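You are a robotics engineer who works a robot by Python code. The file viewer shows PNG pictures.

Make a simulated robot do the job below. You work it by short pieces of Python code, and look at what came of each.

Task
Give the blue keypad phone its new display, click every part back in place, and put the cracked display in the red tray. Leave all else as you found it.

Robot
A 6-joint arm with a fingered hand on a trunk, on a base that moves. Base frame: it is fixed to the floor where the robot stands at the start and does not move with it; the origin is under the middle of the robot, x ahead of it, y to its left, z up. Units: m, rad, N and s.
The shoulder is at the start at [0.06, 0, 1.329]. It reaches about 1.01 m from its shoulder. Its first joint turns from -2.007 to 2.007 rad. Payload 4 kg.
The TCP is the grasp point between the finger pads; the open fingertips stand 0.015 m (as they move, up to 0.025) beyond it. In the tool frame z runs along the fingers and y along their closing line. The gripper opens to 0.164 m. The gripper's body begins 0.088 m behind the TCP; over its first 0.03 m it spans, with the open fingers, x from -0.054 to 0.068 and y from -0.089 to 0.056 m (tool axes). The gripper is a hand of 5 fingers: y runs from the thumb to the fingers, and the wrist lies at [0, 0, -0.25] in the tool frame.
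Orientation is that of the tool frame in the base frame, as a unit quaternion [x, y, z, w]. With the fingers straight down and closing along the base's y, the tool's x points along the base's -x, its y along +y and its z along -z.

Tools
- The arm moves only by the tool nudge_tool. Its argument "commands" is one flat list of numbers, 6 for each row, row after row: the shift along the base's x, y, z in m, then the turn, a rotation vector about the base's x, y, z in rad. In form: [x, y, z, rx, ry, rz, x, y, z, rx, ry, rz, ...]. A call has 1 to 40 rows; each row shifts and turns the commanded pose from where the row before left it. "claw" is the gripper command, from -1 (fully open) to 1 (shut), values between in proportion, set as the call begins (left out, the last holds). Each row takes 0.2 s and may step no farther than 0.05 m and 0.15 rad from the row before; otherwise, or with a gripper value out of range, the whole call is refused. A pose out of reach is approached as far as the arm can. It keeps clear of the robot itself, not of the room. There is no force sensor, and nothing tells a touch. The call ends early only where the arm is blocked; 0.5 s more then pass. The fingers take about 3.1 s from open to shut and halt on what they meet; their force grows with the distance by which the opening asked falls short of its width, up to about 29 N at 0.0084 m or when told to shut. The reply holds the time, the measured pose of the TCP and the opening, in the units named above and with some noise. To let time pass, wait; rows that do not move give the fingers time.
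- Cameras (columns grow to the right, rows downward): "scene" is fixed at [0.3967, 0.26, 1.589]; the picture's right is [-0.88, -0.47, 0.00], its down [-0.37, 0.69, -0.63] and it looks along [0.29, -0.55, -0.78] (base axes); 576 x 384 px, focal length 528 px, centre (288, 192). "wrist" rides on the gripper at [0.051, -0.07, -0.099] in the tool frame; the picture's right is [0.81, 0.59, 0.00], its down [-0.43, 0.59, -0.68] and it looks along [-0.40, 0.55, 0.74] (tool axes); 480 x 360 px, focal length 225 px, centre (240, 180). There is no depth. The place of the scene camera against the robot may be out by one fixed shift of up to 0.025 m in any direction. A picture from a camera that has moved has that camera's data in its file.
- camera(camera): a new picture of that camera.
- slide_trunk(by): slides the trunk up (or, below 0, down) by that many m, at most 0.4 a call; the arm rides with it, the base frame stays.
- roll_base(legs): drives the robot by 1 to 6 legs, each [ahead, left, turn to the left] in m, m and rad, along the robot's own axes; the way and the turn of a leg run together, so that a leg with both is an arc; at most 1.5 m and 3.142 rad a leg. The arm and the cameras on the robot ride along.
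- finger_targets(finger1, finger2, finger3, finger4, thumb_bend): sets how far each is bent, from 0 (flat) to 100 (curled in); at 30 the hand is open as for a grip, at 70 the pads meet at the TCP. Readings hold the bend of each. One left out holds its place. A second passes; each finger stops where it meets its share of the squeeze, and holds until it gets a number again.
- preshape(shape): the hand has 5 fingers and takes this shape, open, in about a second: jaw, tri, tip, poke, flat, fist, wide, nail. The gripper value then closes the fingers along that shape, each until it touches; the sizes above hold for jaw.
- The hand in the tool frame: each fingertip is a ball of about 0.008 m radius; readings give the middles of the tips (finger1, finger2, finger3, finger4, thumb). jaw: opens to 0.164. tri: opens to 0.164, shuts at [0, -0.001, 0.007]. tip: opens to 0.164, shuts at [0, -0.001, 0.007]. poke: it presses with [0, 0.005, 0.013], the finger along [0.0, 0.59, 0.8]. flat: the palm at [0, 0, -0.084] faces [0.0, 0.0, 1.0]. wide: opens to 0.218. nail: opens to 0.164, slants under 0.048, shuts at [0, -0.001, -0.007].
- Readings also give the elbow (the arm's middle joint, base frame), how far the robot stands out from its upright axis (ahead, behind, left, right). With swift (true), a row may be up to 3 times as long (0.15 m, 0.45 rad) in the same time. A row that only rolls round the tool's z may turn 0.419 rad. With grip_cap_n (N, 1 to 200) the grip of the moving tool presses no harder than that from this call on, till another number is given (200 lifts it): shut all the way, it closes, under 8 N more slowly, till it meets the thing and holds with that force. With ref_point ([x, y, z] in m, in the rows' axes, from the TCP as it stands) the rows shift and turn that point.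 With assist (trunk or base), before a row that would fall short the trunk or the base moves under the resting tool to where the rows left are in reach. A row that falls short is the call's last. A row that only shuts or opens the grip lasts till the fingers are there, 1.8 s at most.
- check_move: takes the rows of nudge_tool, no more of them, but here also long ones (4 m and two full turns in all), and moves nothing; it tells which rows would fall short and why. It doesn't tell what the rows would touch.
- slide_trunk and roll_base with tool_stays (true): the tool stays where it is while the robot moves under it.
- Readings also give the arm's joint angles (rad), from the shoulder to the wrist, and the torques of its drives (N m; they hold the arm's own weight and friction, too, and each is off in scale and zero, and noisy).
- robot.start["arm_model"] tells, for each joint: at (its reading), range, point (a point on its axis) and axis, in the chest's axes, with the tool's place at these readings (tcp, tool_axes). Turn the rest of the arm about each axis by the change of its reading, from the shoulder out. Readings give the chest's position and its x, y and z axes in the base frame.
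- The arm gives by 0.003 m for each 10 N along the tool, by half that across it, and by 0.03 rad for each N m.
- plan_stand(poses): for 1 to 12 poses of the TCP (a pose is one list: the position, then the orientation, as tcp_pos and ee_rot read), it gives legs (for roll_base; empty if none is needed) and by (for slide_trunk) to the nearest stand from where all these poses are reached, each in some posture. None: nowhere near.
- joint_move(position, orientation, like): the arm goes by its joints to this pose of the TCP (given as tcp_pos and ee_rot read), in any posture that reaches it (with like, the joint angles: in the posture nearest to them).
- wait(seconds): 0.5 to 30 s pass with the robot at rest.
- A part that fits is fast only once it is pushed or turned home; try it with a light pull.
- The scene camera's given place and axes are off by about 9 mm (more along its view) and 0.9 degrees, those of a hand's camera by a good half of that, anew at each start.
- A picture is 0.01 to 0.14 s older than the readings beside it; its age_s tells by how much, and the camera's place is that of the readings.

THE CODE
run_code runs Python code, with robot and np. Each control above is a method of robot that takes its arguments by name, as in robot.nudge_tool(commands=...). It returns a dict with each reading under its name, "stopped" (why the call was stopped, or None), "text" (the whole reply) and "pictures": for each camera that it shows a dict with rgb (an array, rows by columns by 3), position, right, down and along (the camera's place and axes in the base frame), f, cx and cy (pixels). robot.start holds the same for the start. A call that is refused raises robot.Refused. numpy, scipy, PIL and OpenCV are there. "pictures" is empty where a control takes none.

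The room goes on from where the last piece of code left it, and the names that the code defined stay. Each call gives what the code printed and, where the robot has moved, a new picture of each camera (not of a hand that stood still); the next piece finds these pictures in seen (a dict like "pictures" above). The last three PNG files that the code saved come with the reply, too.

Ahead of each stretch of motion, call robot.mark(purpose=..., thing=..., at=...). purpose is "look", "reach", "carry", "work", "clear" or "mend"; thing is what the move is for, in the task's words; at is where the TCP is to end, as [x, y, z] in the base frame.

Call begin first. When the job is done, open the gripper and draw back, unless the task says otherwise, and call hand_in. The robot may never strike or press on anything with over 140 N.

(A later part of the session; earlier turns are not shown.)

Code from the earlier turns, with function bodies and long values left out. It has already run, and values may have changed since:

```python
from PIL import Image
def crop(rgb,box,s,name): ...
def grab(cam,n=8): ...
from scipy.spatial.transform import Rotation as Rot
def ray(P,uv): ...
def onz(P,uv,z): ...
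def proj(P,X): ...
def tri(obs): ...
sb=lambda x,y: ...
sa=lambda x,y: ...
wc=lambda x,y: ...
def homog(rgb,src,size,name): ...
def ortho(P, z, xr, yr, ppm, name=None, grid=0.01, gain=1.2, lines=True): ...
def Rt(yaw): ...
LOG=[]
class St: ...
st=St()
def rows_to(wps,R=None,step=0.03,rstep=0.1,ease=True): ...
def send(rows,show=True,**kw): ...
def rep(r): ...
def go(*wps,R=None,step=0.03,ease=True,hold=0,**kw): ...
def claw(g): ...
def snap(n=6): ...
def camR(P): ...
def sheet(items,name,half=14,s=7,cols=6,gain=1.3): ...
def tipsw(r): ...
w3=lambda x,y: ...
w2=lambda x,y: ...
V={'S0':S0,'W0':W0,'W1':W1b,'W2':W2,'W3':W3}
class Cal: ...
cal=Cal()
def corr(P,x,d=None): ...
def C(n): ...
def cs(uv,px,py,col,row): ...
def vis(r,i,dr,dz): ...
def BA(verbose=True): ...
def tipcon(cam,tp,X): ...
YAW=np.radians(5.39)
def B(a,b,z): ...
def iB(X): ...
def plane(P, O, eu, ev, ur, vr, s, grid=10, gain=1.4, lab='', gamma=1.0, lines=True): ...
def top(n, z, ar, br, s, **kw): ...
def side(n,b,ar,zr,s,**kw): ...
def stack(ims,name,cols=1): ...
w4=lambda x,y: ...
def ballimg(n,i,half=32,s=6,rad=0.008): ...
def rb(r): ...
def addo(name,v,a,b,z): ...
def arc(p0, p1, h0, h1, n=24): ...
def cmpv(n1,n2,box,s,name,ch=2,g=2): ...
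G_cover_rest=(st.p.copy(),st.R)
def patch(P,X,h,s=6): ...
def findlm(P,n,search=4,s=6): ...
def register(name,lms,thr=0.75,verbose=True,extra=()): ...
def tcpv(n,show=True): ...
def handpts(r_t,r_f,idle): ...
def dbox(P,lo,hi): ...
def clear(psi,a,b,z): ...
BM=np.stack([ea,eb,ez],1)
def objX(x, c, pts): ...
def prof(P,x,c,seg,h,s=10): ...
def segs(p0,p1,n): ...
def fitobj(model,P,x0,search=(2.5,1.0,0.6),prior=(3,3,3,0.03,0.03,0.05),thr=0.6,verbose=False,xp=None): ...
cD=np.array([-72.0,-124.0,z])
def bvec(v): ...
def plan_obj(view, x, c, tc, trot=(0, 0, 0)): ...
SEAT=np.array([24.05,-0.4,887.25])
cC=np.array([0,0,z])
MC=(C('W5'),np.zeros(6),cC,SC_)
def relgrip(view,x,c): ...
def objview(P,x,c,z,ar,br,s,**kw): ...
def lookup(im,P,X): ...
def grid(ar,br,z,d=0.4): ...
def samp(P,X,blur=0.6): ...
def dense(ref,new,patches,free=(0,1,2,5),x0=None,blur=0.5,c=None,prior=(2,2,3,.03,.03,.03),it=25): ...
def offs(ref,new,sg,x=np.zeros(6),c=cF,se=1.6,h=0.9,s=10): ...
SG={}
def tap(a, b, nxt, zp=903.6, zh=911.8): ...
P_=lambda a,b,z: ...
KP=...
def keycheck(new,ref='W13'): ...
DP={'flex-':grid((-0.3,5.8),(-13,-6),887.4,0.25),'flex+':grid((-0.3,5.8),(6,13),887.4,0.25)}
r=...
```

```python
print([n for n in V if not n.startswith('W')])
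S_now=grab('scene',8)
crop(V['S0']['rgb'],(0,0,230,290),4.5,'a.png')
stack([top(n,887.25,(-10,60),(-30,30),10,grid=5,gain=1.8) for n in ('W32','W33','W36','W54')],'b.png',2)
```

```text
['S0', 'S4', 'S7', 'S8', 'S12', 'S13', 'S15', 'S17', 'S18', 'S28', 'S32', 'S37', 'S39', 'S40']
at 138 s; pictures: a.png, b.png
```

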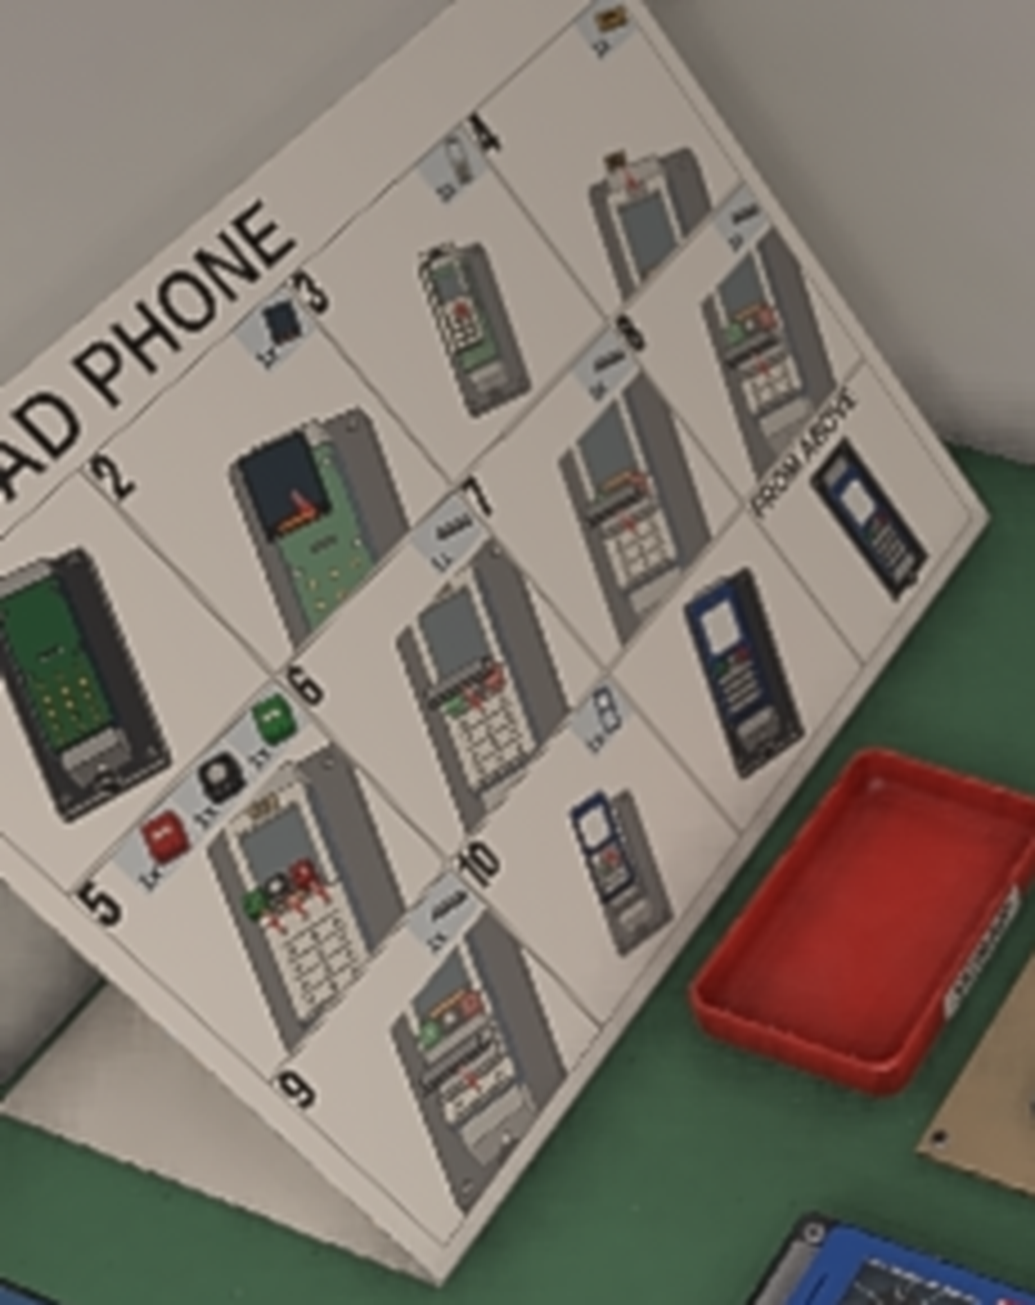

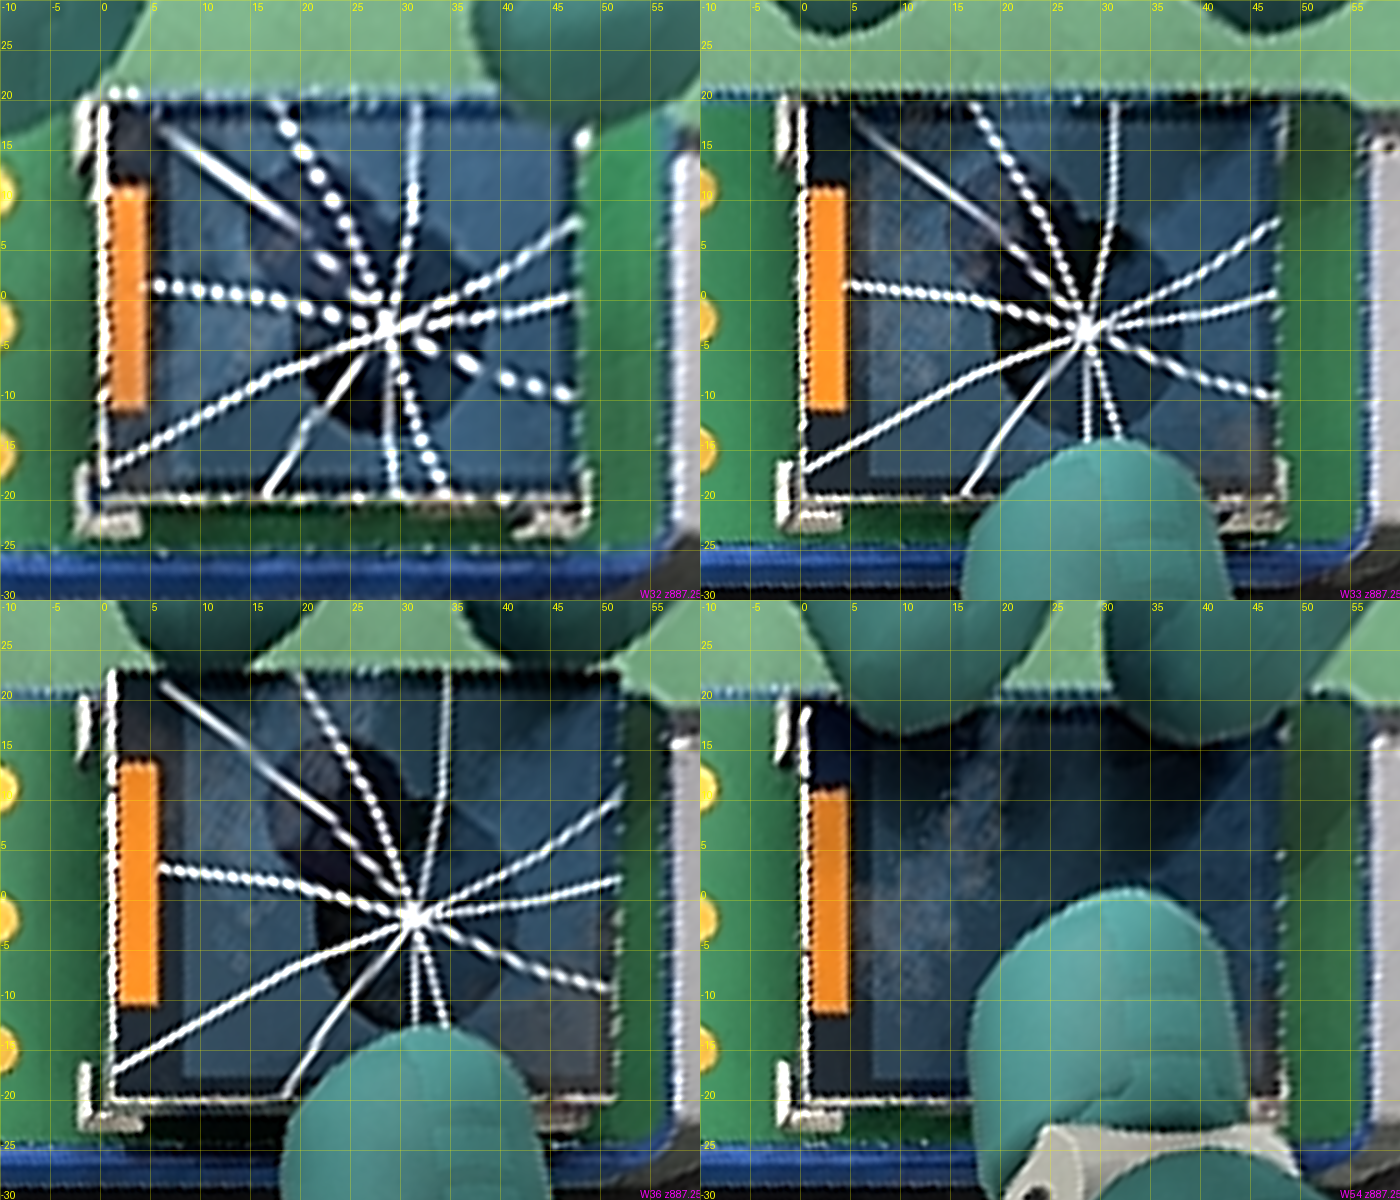

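```python
for k in range(4,13):
    n='W%d'%k; r=V[n].get('r'); p,R=tcpv(n,False)
    print(n,'cmd',np.round(iB(V[n]['cmd'][0]),1) if 'cmd' in V[n] else None,'vis',np.round(iB(p),1),np.round((R*Rt(YAW).inv()).as_rotvec(),4),(r['joint torques'][1],r['finger_gap'],np.round(np.array(r['fingertips'])*1e3,1).tolist()) if r else None)
for i,(p,R,r) in enumerate(LOG[:16]):
    print(i,np.round(iB(p),1),np.round(iB(r['tcp_pos']),1),r['finger_gap'],r['joint torques'][1],round(r['clock'],1))
print(np.round(iB(G_cover_rest[0]),1),(G_cover_rest[1]*Rt(YAW).inv()).as_rotvec())
stack([Image.fromarray(V[n]['rgb'].astype('uint8')).resize((720,540)) for n in ('W5','W6','W7','W11')],'a.png',2)
```

```text
W4 cmd [  0.   0. 918.] vis [ -1.    2.2 919.6] [-0.0037  0.0041 -0.0011] (-22.31, 0.0781, [[109.3, -35.8, -8.9], [27.0, 37.6, 7.0], [-27.2, 37.3, 7.4], [-109.7, -36.1, -9.6], [0.0, -49.5, 7.2]])
W5 cmd [  1.7   3.5 894. ] vis [  0.2   5.4 894.9] [ 0.0012 -0.002  -0.0016] (-23.13, 0.0703, [[110.0, -34.9, -7.5], [24.2, 35.4, 5.9], [-25.2, 35.2, 6.4], [-109.9, -34.6, -7.7], [0.0, -42.1, 7.5]])
W6 cmd [  1.7   3.5 894. ] vis [ -0.1   5.3 894.7] [ 0.0008 -0.0026 -0.0006] (-24.13, 0.0522, [[99.1, -32.2, 0.4], [15.9, 25.3, 5.5], [-16.5, 24.5, 5.7], [-99.0, -31.8, -0.4], [0.0, -35.0, 6.2]])
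W7 cmd [  1.7   3.5 906. ] vis [  0.3   4.4 906.9] [ 0.0009 -0.0026 -0.0017] (-22.68, 0.0523, [[89.5, -29.2, 5.1], [16.2, 23.0, 5.7], [-16.0, 23.6, 6.1], [-89.1, -29.1, 5.1], [0.8, -36.4, 6.6]])
W8 cmd [   0.6 -277.3  883.8] vis [  -1.5 -277.5  883.7] [ 0.0028 -0.0048 -0.0009] (-26.22, 0.0519, [[89.5, -29.2, 5.1], [16.2, 23.0, 5.7], [-16.0, 23.6, 6.1], [-89.1, -29.1, 5.1], [0.8, -36.4, 6.6]])
W9 cmd [   0.6 -276.8  875.3] vis [  -2.1 -276.7  876.9] [ 0.003  -0.003  -0.0014] (-26.27, 0.0512, [[89.5, -29.2, 5.1], [16.7, 23.5, 6.1], [-16.0, 23.6, 6.1], [-89.1, -29.1, 5.1], [0.8, -36.4, 6.6]])
W10 cmd [   0.6 -276.8  871.3] vis [  -1.1 -274.9  873.7] [ 0.0014 -0.0048 -0.0013] (-23.03, 0.0512, [[89.5, -29.2, 5.1], [16.7, 23.5, 6.1], [-16.0, 23.6, 6.1], [-89.1, -29.1, 5.1], [0.8, -36.4, 6.6]])
W11 cmd [   0.6 -276.8  872.3] vis [  -2.5 -275.7  872.5] [ 0.0025 -0.0017 -0.0023] (-26.89, 0.0749, [[103.8, -33.6, -4.0], [25.1, 33.8, 7.2], [-24.6, 34.5, 7.3], [-104.1, -33.9, -3.8], [0.2, -46.8, 6.0]])
W12 cmd [ -8.3 -63.4 923.7] vis [ -9.8 -61.1 925.2] [ 0.0063 -0.0012 -0.0023] (-22.77, 0.0697, [[113.1, -35.6, -11.2], [25.8, 34.9, 6.3], [-24.8, 34.6, 6.6], [-112.3, -36.3, -11.1], [0.4, -42.3, 6.9]])
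0 [ -68.9 -182.4  985. ] [ -70.3 -183.2  984.1] 0.1636 -21.99 5.3
1 [-37.3 -59.9 948. ] [-39.4 -58.5 948.6] 0.1636 -21.05 6.8
2 [  0.   0. 918.] [ -1.9   1.5 919.9] 0.0781 -22.31 8.9
3 [  1.7   3.5 894. ] [ -0.1   4.4 894.9] 0.0703 -23.13 10.2
4 [  1.7   3.5 894. ] [ -0.5   4.4 894.7] 0.0522 -24.13 12.6
5 [  1.7   3.5 906. ] [  0.1   3.6 906.7] 0.0523 -22.68 14.8
6 [   0.6 -277.3  883.8] [  -1.6 -277.3  884.5] 0.0519 -26.22 18.1
7 [   0.6 -276.8  875.3] [  -1.1 -276.7  876.8] 0.0512 -26.27 20.1
8 [   0.6 -276.8  871.3] [  -0.9 -276.3  874.1] 0.0512 -23.03 20.7
9 [   0.6 -276.8  872.3] [  -3.  -275.   872.8] 0.0749 -26.89 22.0
10 [ -8.3 -63.4 923.7] [-10.4 -60.4 924.4] 0.0697 -22.77 25.4
11 [ 21.4   4.4 907.3] [ 19.5   5.7 907.6] 0.0697 -23.52 27.1
12 [ 22.1   3.8 893.8] [ 20.4   4.5 895. ] 0.0606 -23.52 28.4
13 [ 22.1   3.8 893.8] [ 21.2   3.6 895.7] 0.0471 -22.25 29.7
14 [ 22.1   3.8 898.8] [ 20.3   4.5 901.4] 0.0448 -20.73 31.0
15 [ 22.1   3.8 909.8] [ 21.9   6.2 911.4] 0.06 -22.7 32.1
[   0.6 -276.8  871.3] [ 0.004 -0.002  0.001]
at 138 s; pictures: a.png
```

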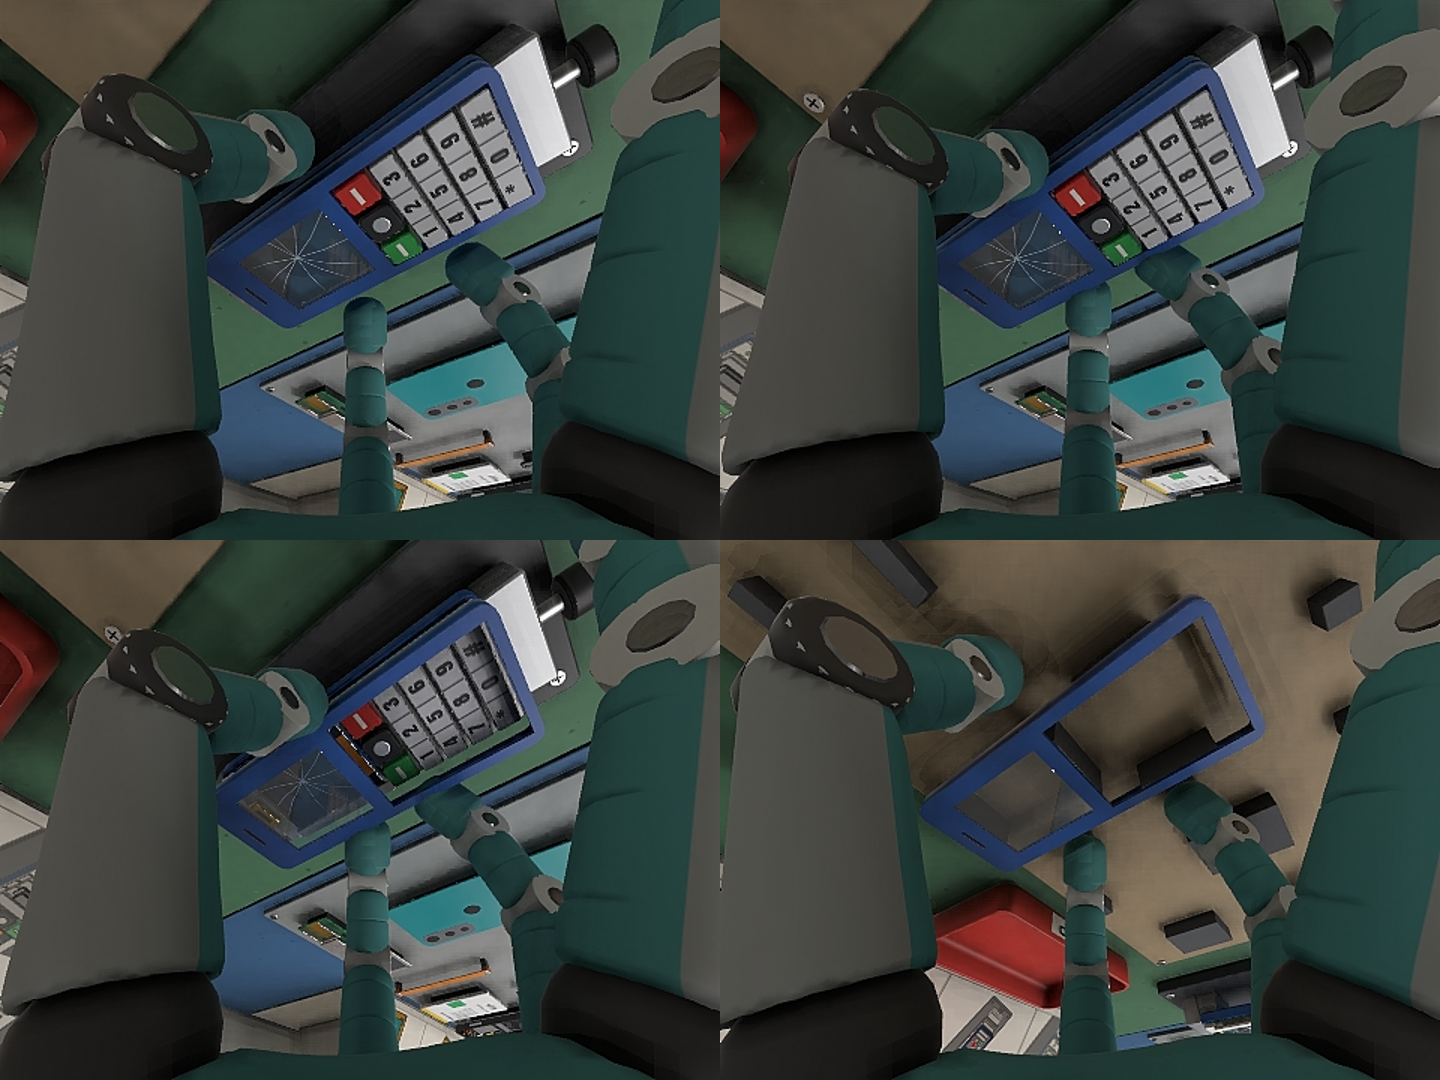

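```python
robot.mark(purpose='reach',thing='front cover of the phone',at=[float(v) for v in B(-1.4,-278.8,874)])
p1=B(0.8,-279,890)
Rg=Rot.from_rotvec(bvec([0.0,0.0,0.002]))*Rt(YAW)
r=go(*arc(st.p,p1,0.0,0.035),R=Rg,step=0.042,hold=1,claw=claw(0.070),grip_cap_n=20); rb(r)
V['W75']=snap(6); cal.d['W75']=np.zeros(6); tcpv('W75')
x75=fitobj(MC,C('W75'),[-1.4,-283.8,-20.8,0,0,0]); relgrip('W75',x75,cC)
crop(V['W75']['rgb'],(100,0,440,260),3.5,'a.png')
```

```text
cmd [ 0.7035 -0.2796  0.89  ] tcp [0.7018, -0.2789, 0.8889] d(mm) [-1.7  0.7 -1.1] rot err [-0.     0.004 -0.006] gap 0.0701 stopped None
   tips [[0.1095, -0.0357, -0.0077], [0.024, 0.0346, 0.0069], [-0.0262, 0.0348, 0.0056], [-0.1115, -0.0361, -0.0102], [-0.0003, -0.0432, 0.0077]] tq [-0.33, -27.3, 0.72, -6.34, -0.2, -0.11, 0.11] trunk [-0.857, 0.133]
   bench tcp [  -0.8 -278.2  888.9] rot [-0.0002  0.004  -0.004 ] tips [[-24.7, -243.5, 882.1], [25.5, -243.5, 883.2], [-0.7, -321.4, 881.2]]
W75 visual tcp [  -1.84 -277.8   889.66] rot [ 0.0009  0.0029 -0.0039] | minus cmd [-2.64  1.2  -0.34]
centre [  -1.8  -282.25  871.44] rot deg [ 0.88 -0.14  1.48] | sd [0.19 0.2  0.47] [0.4 0.3 0.1] n 19 / 33 rms px 0.13
TCP in the part frame [ 0.12  4.72 18.15] rel rot deg [ 0.84 -0.23  1.71]
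at 142 s; pictures: scene, wrist, a.png
```

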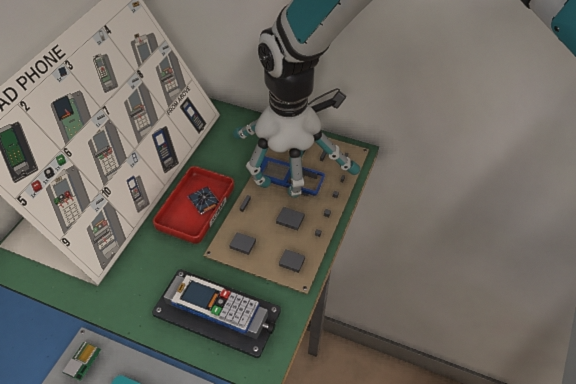

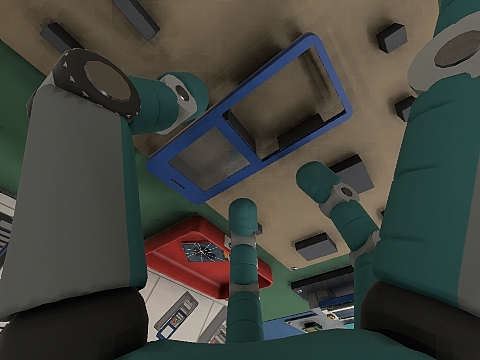

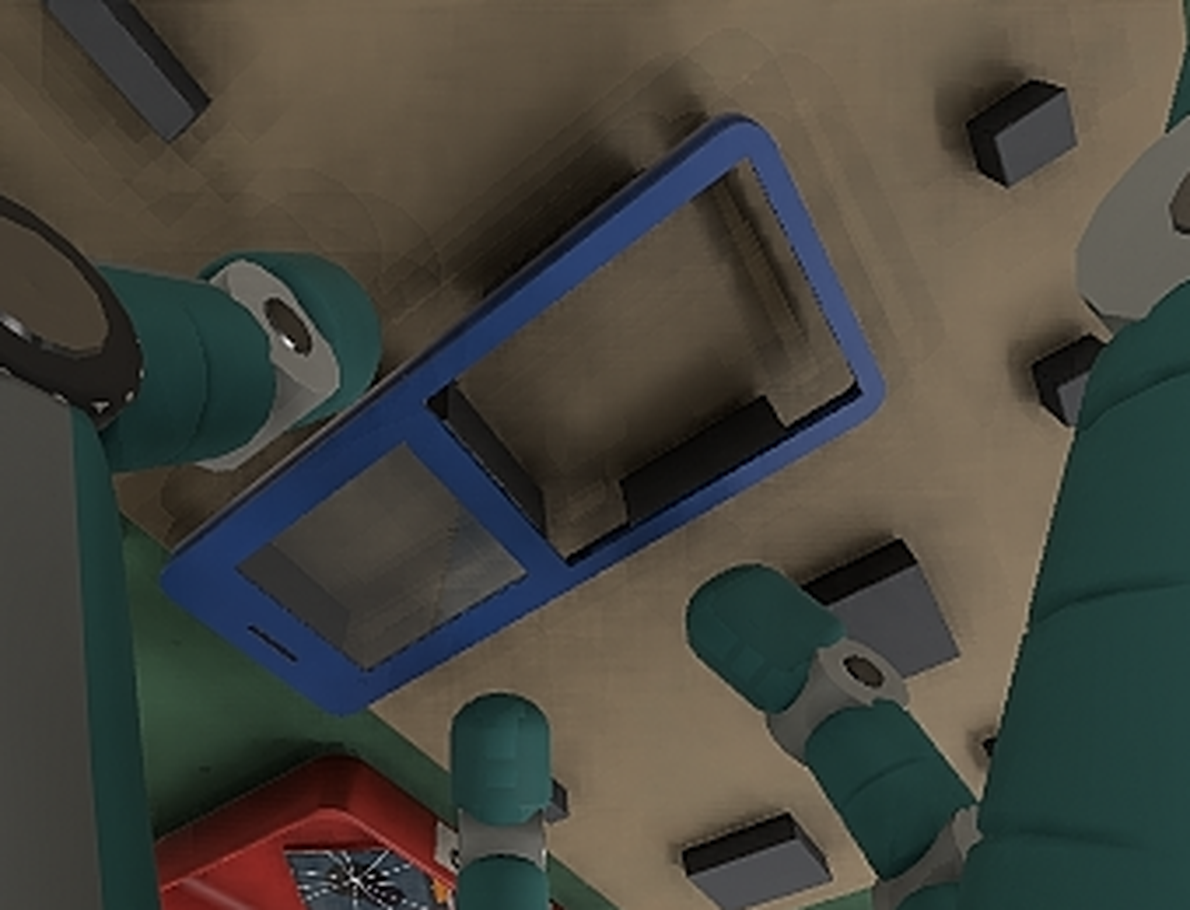

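```python
x75=fitobj(MC,C('W75'),x75,search=(2.5,1.5,1.0,0.6),thr=0.5,verbose=True); relgrip('W75',x75,cC)
stack([objview(C('W75'),x75,cC,892.5,(-70,70),(-35,35),8,lab='W75',gain=2),top('W5',892.5,(-70,70),(-35,35),8,gain=2)],'a.png')
Pr,xr,c,S=MC
for k,s in enumerate(S): print(k,[np.round(x,1).tolist() if hasattr(x,'__len__') else float(x) for x in s])
```

```text
centre [  -0.03 -280.59  867.48] rot deg [ 4.04 -2.28  1.  ] | sd [0.06 0.09 0.19] [0.55 0.3  0.11] n 23 / 33 rms px 0.32
[(0, -0.1), (1, -0.1), (2, -0.49), (5, 0.19), (7, 0.25), (8, 0.1), (9, 0.77), (13, -0.48), (14, 0.1), (15, 0.52), (16, 0.01), (17, 0.06), (18, 0.29), (19, 0.24), (20, 0.24), (23, -0.4), (24, -0.56), (25, -0.07), (26, -0.07), (27, -0.11), (28, -0.29), (29, -0.13), (31, 0.34)]
TCP in the part frame [-0.87  4.37 21.99] rel rot deg [ 4.18 -2.07  1.22]
0 [[-57.9, -12.7, 892.5], [0.0, 1.0, 0.0], 12.666666666666666]
1 [[-57.9, 0.0, 892.5], [0.0, 1.0, 0.0], 12.666666666666666]
2 [[-57.9, 12.7, 892.5], [0.0, 1.0, 0.0], 12.666666666666666]
3 [[-46.8, -20.5, 892.5], [1.0, 0.0, 0.0], 16.333333333333332]
4 [[-30.5, -20.5, 892.5], [1.0, 0.0, 0.0], 16.333333333333332]
5 [[-14.2, -20.5, 892.5], [1.0, 0.0, 0.0], 16.333333333333332]
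6 [[-48.2, 20.5, 892.5], [1.0, 0.0, 0.0], 13.5]
7 [[-34.8, 20.5, 892.5], [1.0, 0.0, 0.0], 13.5]
8 [[-3.0, -9.0, 892.5], [0.0, 1.0, 0.0], 18.0]
9 [[-3.0, 9.0, 892.5], [0.0, 1.0, 0.0], 18.0]
10 [[3.6, -10.0, 892.5], [0.0, 1.0, 0.0], 10.0]
11 [[3.6, 0.0, 892.5], [0.0, 1.0, 0.0], 10.0]
12 [[3.6, 10.0, 892.5], [0.0, 1.0, 0.0], 10.0]
13 [[46.0, -10.0, 892.5], [0.0, 1.0, 0.0], 10.0]
14 [[46.0, 0.0, 892.5], [0.0, 1.0, 0.0], 10.0]
15 [[46.0, 10.0, 892.5], [0.0, 1.0, 0.0], 10.0]
16 [[21.2, -17.6, 892.5], [1.0, 0.0, 0.0], 14.5]
17 [[35.8, -17.6, 892.5], [1.0, 0.0, 0.0], 14.5]
18 [[12.2, 17.6, 892.5], [1.0, 0.0, 0.0], 12.333333333333334]
19 [[24.5, 17.6, 892.5], [1.0, 0.0, 0.0], 12.333333333333334]
20 [[36.8, 17.6, 892.5], [1.0, 0.0, 0.0], 12.333333333333334]
21 [[-45.5, 25.2, 892.5], [1.0, 0.0, 0.0], 19.0]
22 [[-3.5, 25.2, 892.5], [1.0, 0.0, 0.0], 9.0]
23 [[33.2, 25.2, 892.5], [1.0, 0.0, 0.0], 12.5]
24 [[45.8, 25.2, 892.5], [1.0, 0.0, 0.0], 12.5]
25 [[-47.5, -25.2, 892.5], [1.0, 0.0, 0.0], 13.0]
26 [[-34.5, -25.2, 892.5], [1.0, 0.0, 0.0], 13.0]
27 [[-21.5, -25.2, 892.5], [1.0, 0.0, 0.0], 13.0]
28 [[36.0, -25.2, 892.5], [1.0, 0.0, 0.0], 16.0]
29 [[54.2, 0.0, 892.5], [0.0, 1.0, 0.0], 9.0]
30 [[61.0, 12.0, 892.5], [0.0, 1.0, 0.0], 14.0]
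31 [[-61.3, -9.0, 892.5], [0.0, 1.0, 0.0], 18.0]
32 [[-61.3, 9.0, 892.5], [0.0, 1.0, 0.0], 18.0]
at 142 s; pictures: a.png
```

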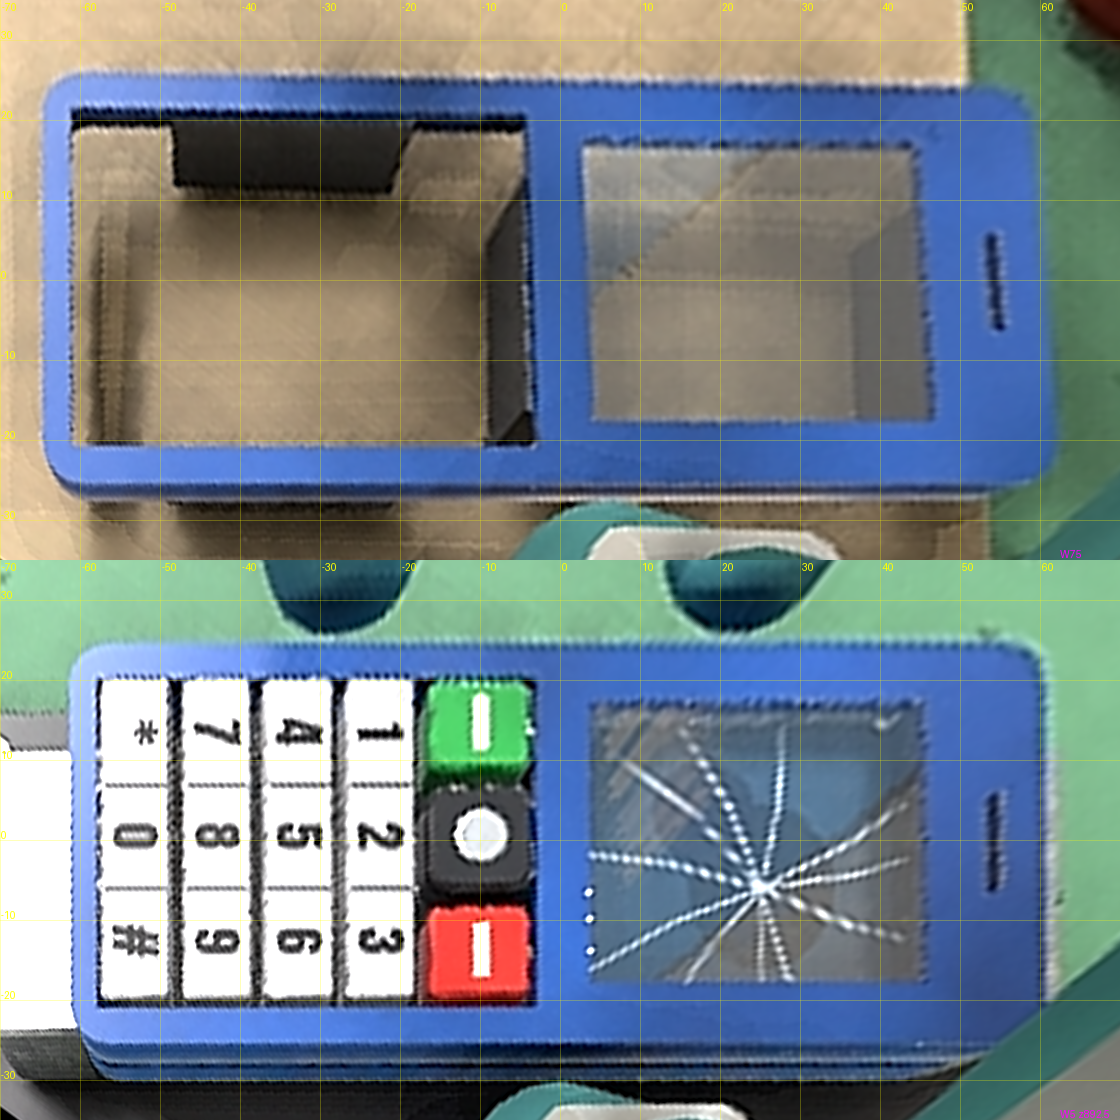

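```python
stack([top('W75',871.7,(-72,68),(-318,-248),8,gain=2),top('W11',871.7,(-72,68),(-318,-248),8,gain=2)],'a.png')
print([n for n in V if V[n].get('rgb') is Pr.get('rgb')], xr)
x75=fitobj(MC,C('W75'),[-1.6,-283.0,-20.8,0,0,0.015],search=(1.5,1.0,0.6),prior=(3,3,1,0.01,0.01,0.05),verbose=True); relgrip('W75',x75,cC)
x11=fitobj(MC,C('W11'),[-1.4,-283.8,-20.8,0,0,0.0],search=(1.5,1.0,0.6),prior=(3,3,1,0.01,0.01,0.05),verbose=True)
```

```text
['W5'] [0. 0. 0. 0. 0. 0.]
centre [  -2.37 -282.84  872.84] rot deg [-0.29  0.43  1.65] | sd [0.07 0.08 0.17] [0.22 0.16 0.08] n 22 / 33 rms px 0.23
[(0, 0.12), (5, 0.01), (8, 0.01), (9, -0.22), (10, -0.76), (13, 0.49), (14, 0.31), (15, -0.07), (16, -0.15), (17, 0.04), (18, -0.1), (19, 0.1), (20, 0.39), (21, -0.05), (22, -0.11), (23, -0.06), (24, 0.03), (25, -0.01), (26, 0.04), (27, 0.04), (28, -0.01), (29, -0.08)]
TCP in the part frame [ 0.54  4.94 16.85] rel rot deg [-0.38  0.23  1.88]
centre [  -2.3  -282.91  872.47] rot deg [-0.19  0.18  1.54] | sd [0.06 0.07 0.13] [0.19 0.14 0.07] n 24 / 33 rms px 0.2
[(0, 0.17), (1, 0.18), (2, -0.35), (5, -0.01), (8, -0.06), (9, -0.2), (10, -0.47), (13, 0.34), (14, 0.2), (15, -0.09), (16, -0.12), (17, -0.02), (18, -0.07), (19, 0.09), (20, 0.37), (21, -0.42), (22, -0.02), (24, 0.04), (25, -0.01), (26, 0.06), (27, 0.04), (28, 0.02), (29, 0.09), (30, -0.05)]
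at 142 s; pictures: a.png
```

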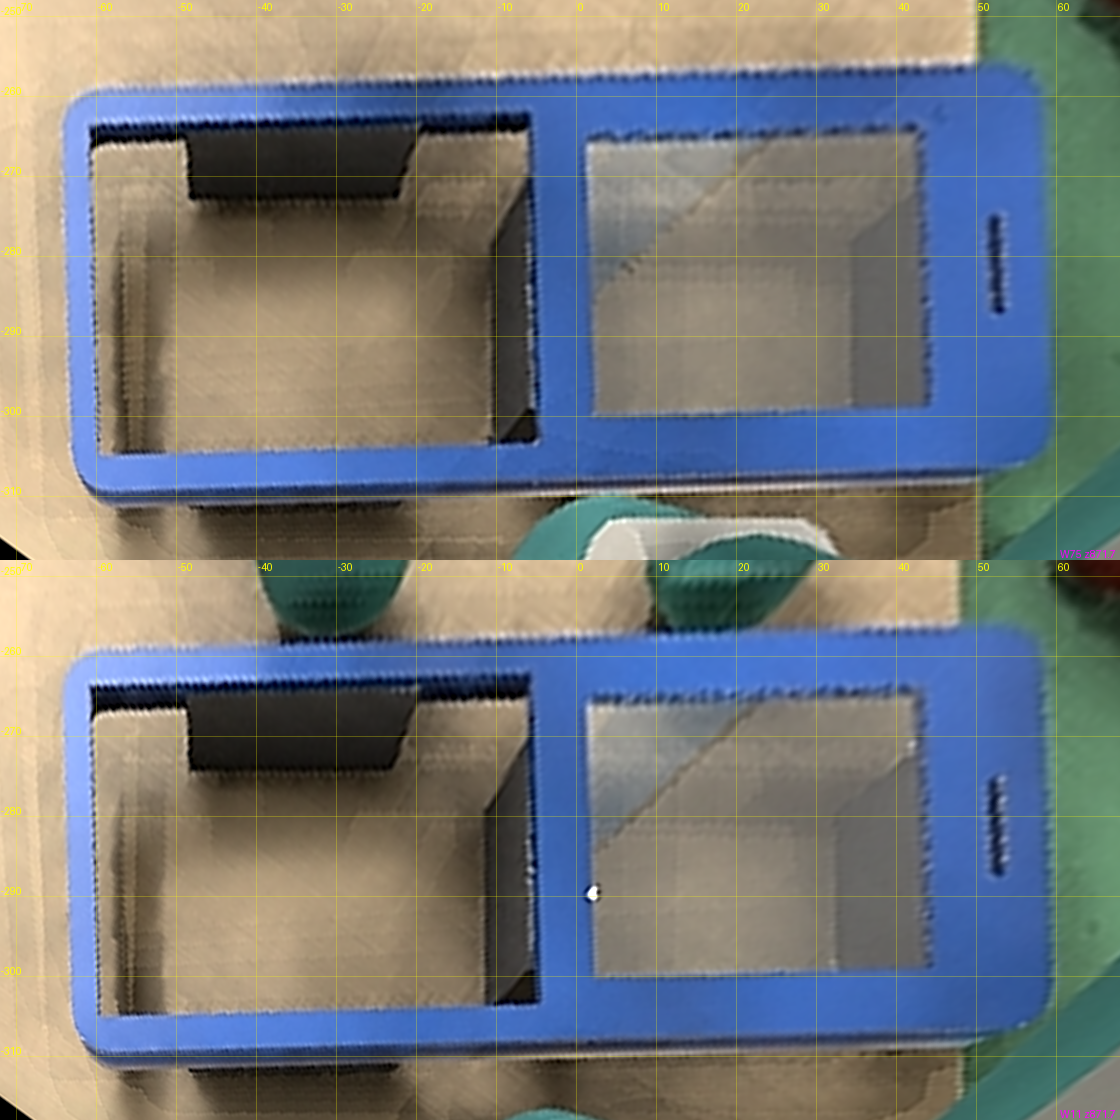

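```python
p=st.p+BM@np.array([-0.4,0.3,-15.0])*1e-3
Rn=Rot.from_rotvec([0,0,np.radians(1.7)])*st.R
r=go(p,R=Rn,step=0.008,hold=1); rb(r)
V['W76']=snap(6); cal.d['W76']=np.zeros(6); tcpv('W76')
x76=fitobj(MC,C('W76'),x11,search=(1.5,1.0,0.6),prior=(3,3,1,0.01,0.01,0.05)); relgrip('W76',x76,cC)
pp=Rot.from_rotvec(x76[3:]).inv().apply(iB(tcpv('W76',False)[0])-cC-x76[:3])
if abs(pp[2]-2.2)<1.0 and abs(pp[1]-5.3)<2:
    r=send(np.zeros((1,6)),claw=claw(0.036),grip_cap_n=20); rb(r)
    V['W77']=snap(6); cal.d['W77']=np.zeros(6); tcpv('W77')
    x77=fitobj(MC,C('W77'),x76,search=(1.5,1.0,0.6),prior=(3,3,1,0.01,0.01,0.05)); relgrip('W77',x77,cC)
```

```text
cmd [ 0.7031 -0.2793  0.875 ] tcp [0.7006, -0.2794, 0.8751] d(mm) [-2.5 -0.1  0.1] rot err [ 0.002  0.004 -0.006] gap 0.0701 stopped None
   tips [[0.1095, -0.0357, -0.0077], [0.024, 0.0346, 0.0069], [-0.0262, 0.0348, 0.0056], [-0.1115, -0.0361, -0.0102], [-0.0003, -0.0432, 0.0077]] tq [0.9, -27.03, 1.15, -6.16, 0.0, -0.03, 0.06] trunk [-0.857, 0.133]
   bench tcp [  -2.1 -278.5  875.1] rot [0.0018 0.0041 0.026 ] tips [[-27.0, -244.6, 868.4], [23.2, -243.1, 869.5], [-0.7, -321.7, 867.3]]
W76 visual tcp [  -1.74 -279.5   874.62] rot [0.0027 0.0048 0.0275] | minus cmd [-2.14 -0.8  -0.38]
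centre [  -2.04 -284.17  872.14] rot deg [0.63 0.64 1.51] | sd [0.04 0.07 0.11] [0.32 0.18 0.1 ] n 24 / 33 rms px 0.29
TCP in the part frame [0.4  4.69 2.44] rel rot deg [ 0.41  0.43 -0.06]
cmd [ 0.7031 -0.2793  0.875 ] tcp [0.7, -0.2791, 0.8742] d(mm) [-3.1  0.2 -0.8] rot err [ 0.002  0.002 -0.006] gap 0.0525 stopped None
   tips [[0.1032, -0.034, -0.0031], [0.0168, 0.0263, 0.0061], [-0.0182, 0.0269, 0.0051], [-0.1036, -0.0328, -0.0033], [-0.0003, -0.0334, 0.006]] tq [-1.72, -26.34, 0.92, -5.78, 0.24, 0.4, 0.02] trunk [-0.857, 0.133]
   bench tcp [  -2.6 -278.2  874.2] rot [0.0019 0.0021 0.026 ] tips [[-20.1, -252.3, 868.2], [14.8, -250.8, 869.1], [-1.5, -311.6, 868.1]]
W77 visual tcp [  -1.8  -279.3   873.89] rot [0.0012 0.0029 0.0285] | minus cmd [-2.2  -0.6  -1.11]
centre [  -2.23 -282.96  872.16] rot deg [ 0.46 -0.52  1.63] | sd [0.05 0.06 0.11] [0.18 0.14 0.08] n 25 / 33 rms px 0.16
TCP in the part frame [0.55 3.66 1.69] rel rot deg [ 0.44 -0.63  0.  ]
at 144 s; pictures: scene, wrist
```

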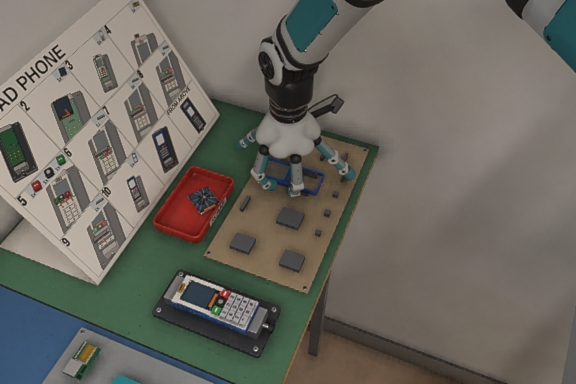

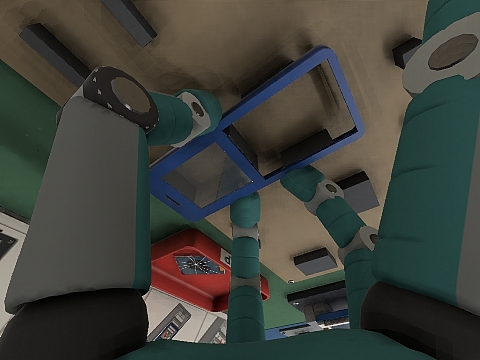

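```python
robot.mark(purpose='carry',thing='front cover of the phone',at=[float(v) for v in B(0.5,5,894.5)])
r=go(st.p+BM@np.array([0,0.5,3])*1e-3,st.p+BM@np.array([0,0.7,16])*1e-3,step=0.007); rb(r)
V['W78']=snap(6); cal.d['W78']=np.zeros(6); tcpv('W78')
x78=fitobj(MC,C('W78'),x77+np.array([0,0,16,0,0,0]),search=(2.0,1.5,1.0,0.6),prior=(3,3,2,0.02,0.02,0.05),verbose=True); relgrip('W78',x78,cC)
stack([objview(C('W78'),x78,cC,892.5,(-70,70),(-35,35),8,lab='W78',gain=2),top('W5',892.5,(-70,70),(-35,35),8,gain=2)],'a.png')
```

```text
cmd [ 0.703  -0.2786  0.891 ] tcp [0.7015, -0.2782, 0.8905] d(mm) [-1.5  0.4 -0.5] rot err [ 0.002  0.002 -0.006] gap 0.0515 stopped None
   tips [[0.095, -0.0308, 0.0024], [0.0174, 0.026, 0.006], [-0.0182, 0.0269, 0.0051], [-0.0917, -0.0303, 0.0045], [-0.0003, -0.0334, 0.006]] tq [-0.15, -26.48, 1.02, -6.5, -0.1, 0.03, 0.14] trunk [-0.857, 0.133]
   bench tcp [  -1.1 -277.4  890.5] rot [0.0019 0.0021 0.026 ] tips [[-19.1, -251.9, 884.6], [16.4, -250.1, 885.4], [0.1, -310.8, 884.4]]
W78 visual tcp [  -1.69 -276.53  890.66] rot [0.0025 0.0035 0.027 ] | minus cmd [-2.09  1.47 -0.34]
centre [  -1.89 -282.85  888.47] rot deg [-4.02  0.53  1.7 ] | sd [0.05 0.12 0.15] [0.31 0.23 0.18] n 14 / 33 rms px 0.35
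[(0, -0.0), (1, 0.38), (2, 0.5), (6, -0.03), (7, 0.36), (8, 0.23), (10, -0.2), (13, 0.11), (14, -0.64), (20, -0.1), (22, -0.17), (28, 0.05), (31, -0.8), (32, -0.13)]
TCP in the part frame [0.36 6.14 2.64] rel rot deg [-4.2  -0.11  0.16]
at 145 s; pictures: scene, wrist, a.png
```

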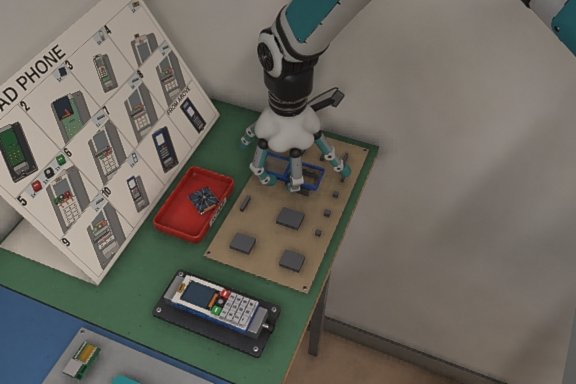

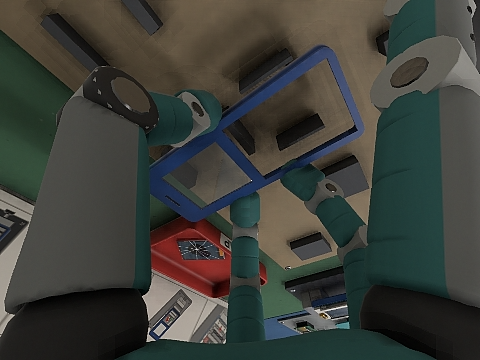

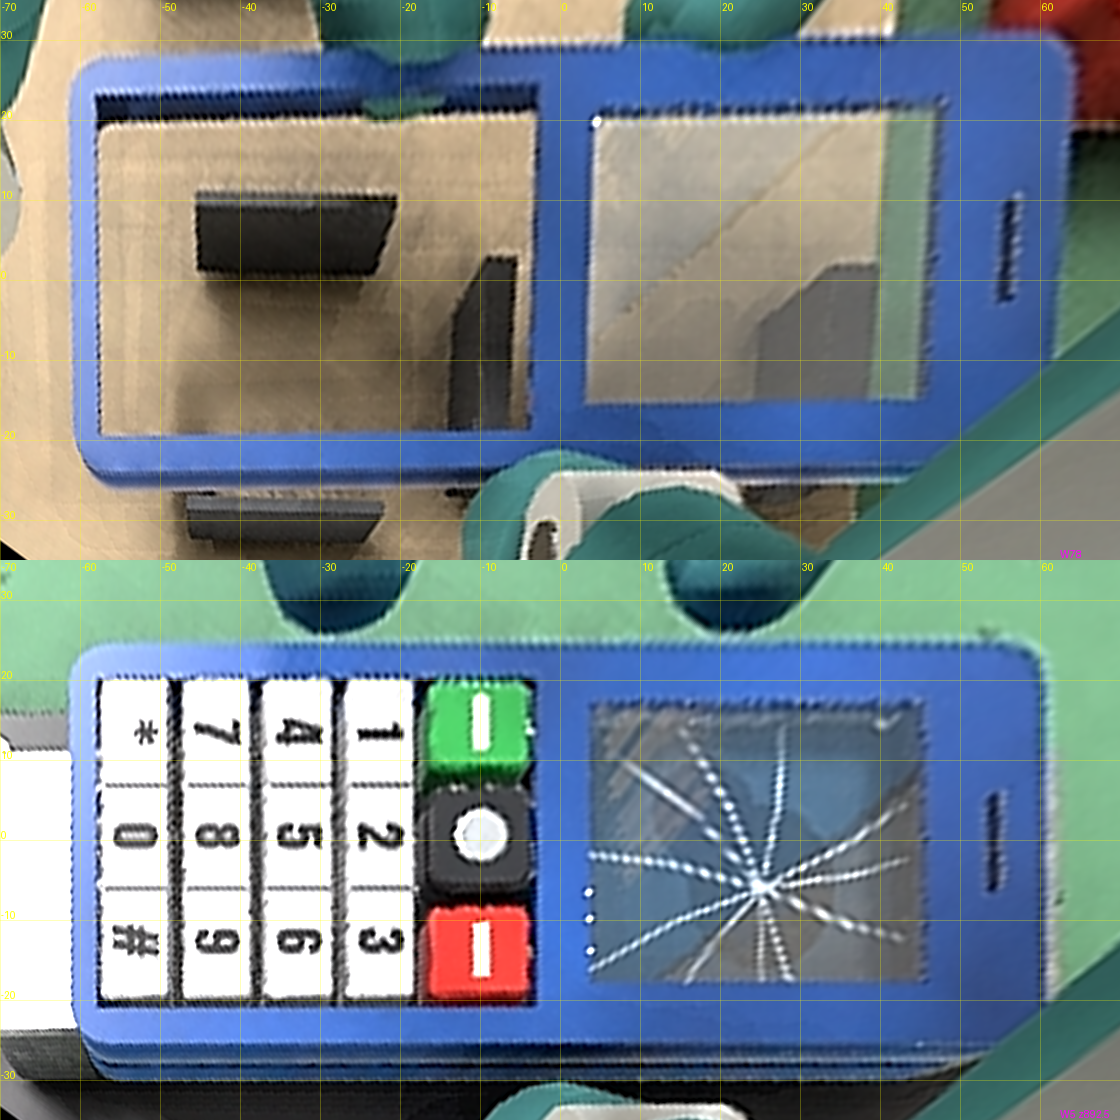

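```python
def carry_x(v0,x0,v1,c):
    p0,R0=tcpv(v0,False); p1,R1=tcpv(v1,False); dR=R1*R0.inv()
    oc=p1+dR.apply(B(*(c+x0[:3]))-p0); Ro=dR*Rot.from_rotvec(bvec(x0[3:]))
    return np.r_[iB(oc)-c,BM.T@Ro.as_rotvec()]
g=carry_x('W77',x77,'W78',cC)
x78=fitobj(MC,C('W78'),g,search=(1.2,0.8,0.6),prior=(2,2,1,0.015,0.015,0.03),verbose=True); relgrip('W78',x78,cC)
stack([objview(C('W78'),x78,cC,892.5,(-70,70),(-35,35),8,lab='W78',gain=2),top('W5',892.5,(-70,70),(-35,35),8,gain=2)],'a.png')
cmpv('W77','W78',(140,30,380,240),4.5,'b.png')
p,Rr=plan_obj('W78',x78,cC,cC+np.array([0,0,14.]))
print(np.round(iB(p),2),(Rr*Rt(YAW).inv()).as_rotvec())
```

```text
centre [  -2.04 -280.26  888.75] rot deg [ 0.15 -0.67  1.83] | sd [0.05 0.07 0.11] [0.19 0.16 0.08] n 23 / 33 rms px 0.28
[(0, 0.64), (1, 0.54), (2, -0.12), (5, -0.02), (8, -0.08), (10, -0.5), (14, 0.69), (15, 0.05), (16, -0.06), (17, 0.06), (18, -0.02), (19, 0.1), (20, 0.26), (21, -0.38), (22, 0.04), (23, 0.06), (25, 0.05), (26, 0.08), (27, -0.09), (28, -0.3), (29, 0.02), (31, -0.07), (32, -0.13)]
TCP in the part frame [0.49 3.72 1.9 ] rel rot deg [ 0.08 -0.85  0.28]
[  2.58   2.25 908.73] [-0.0035  0.0114 -0.0003]
at 145 s; pictures: a.png, b.png
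```

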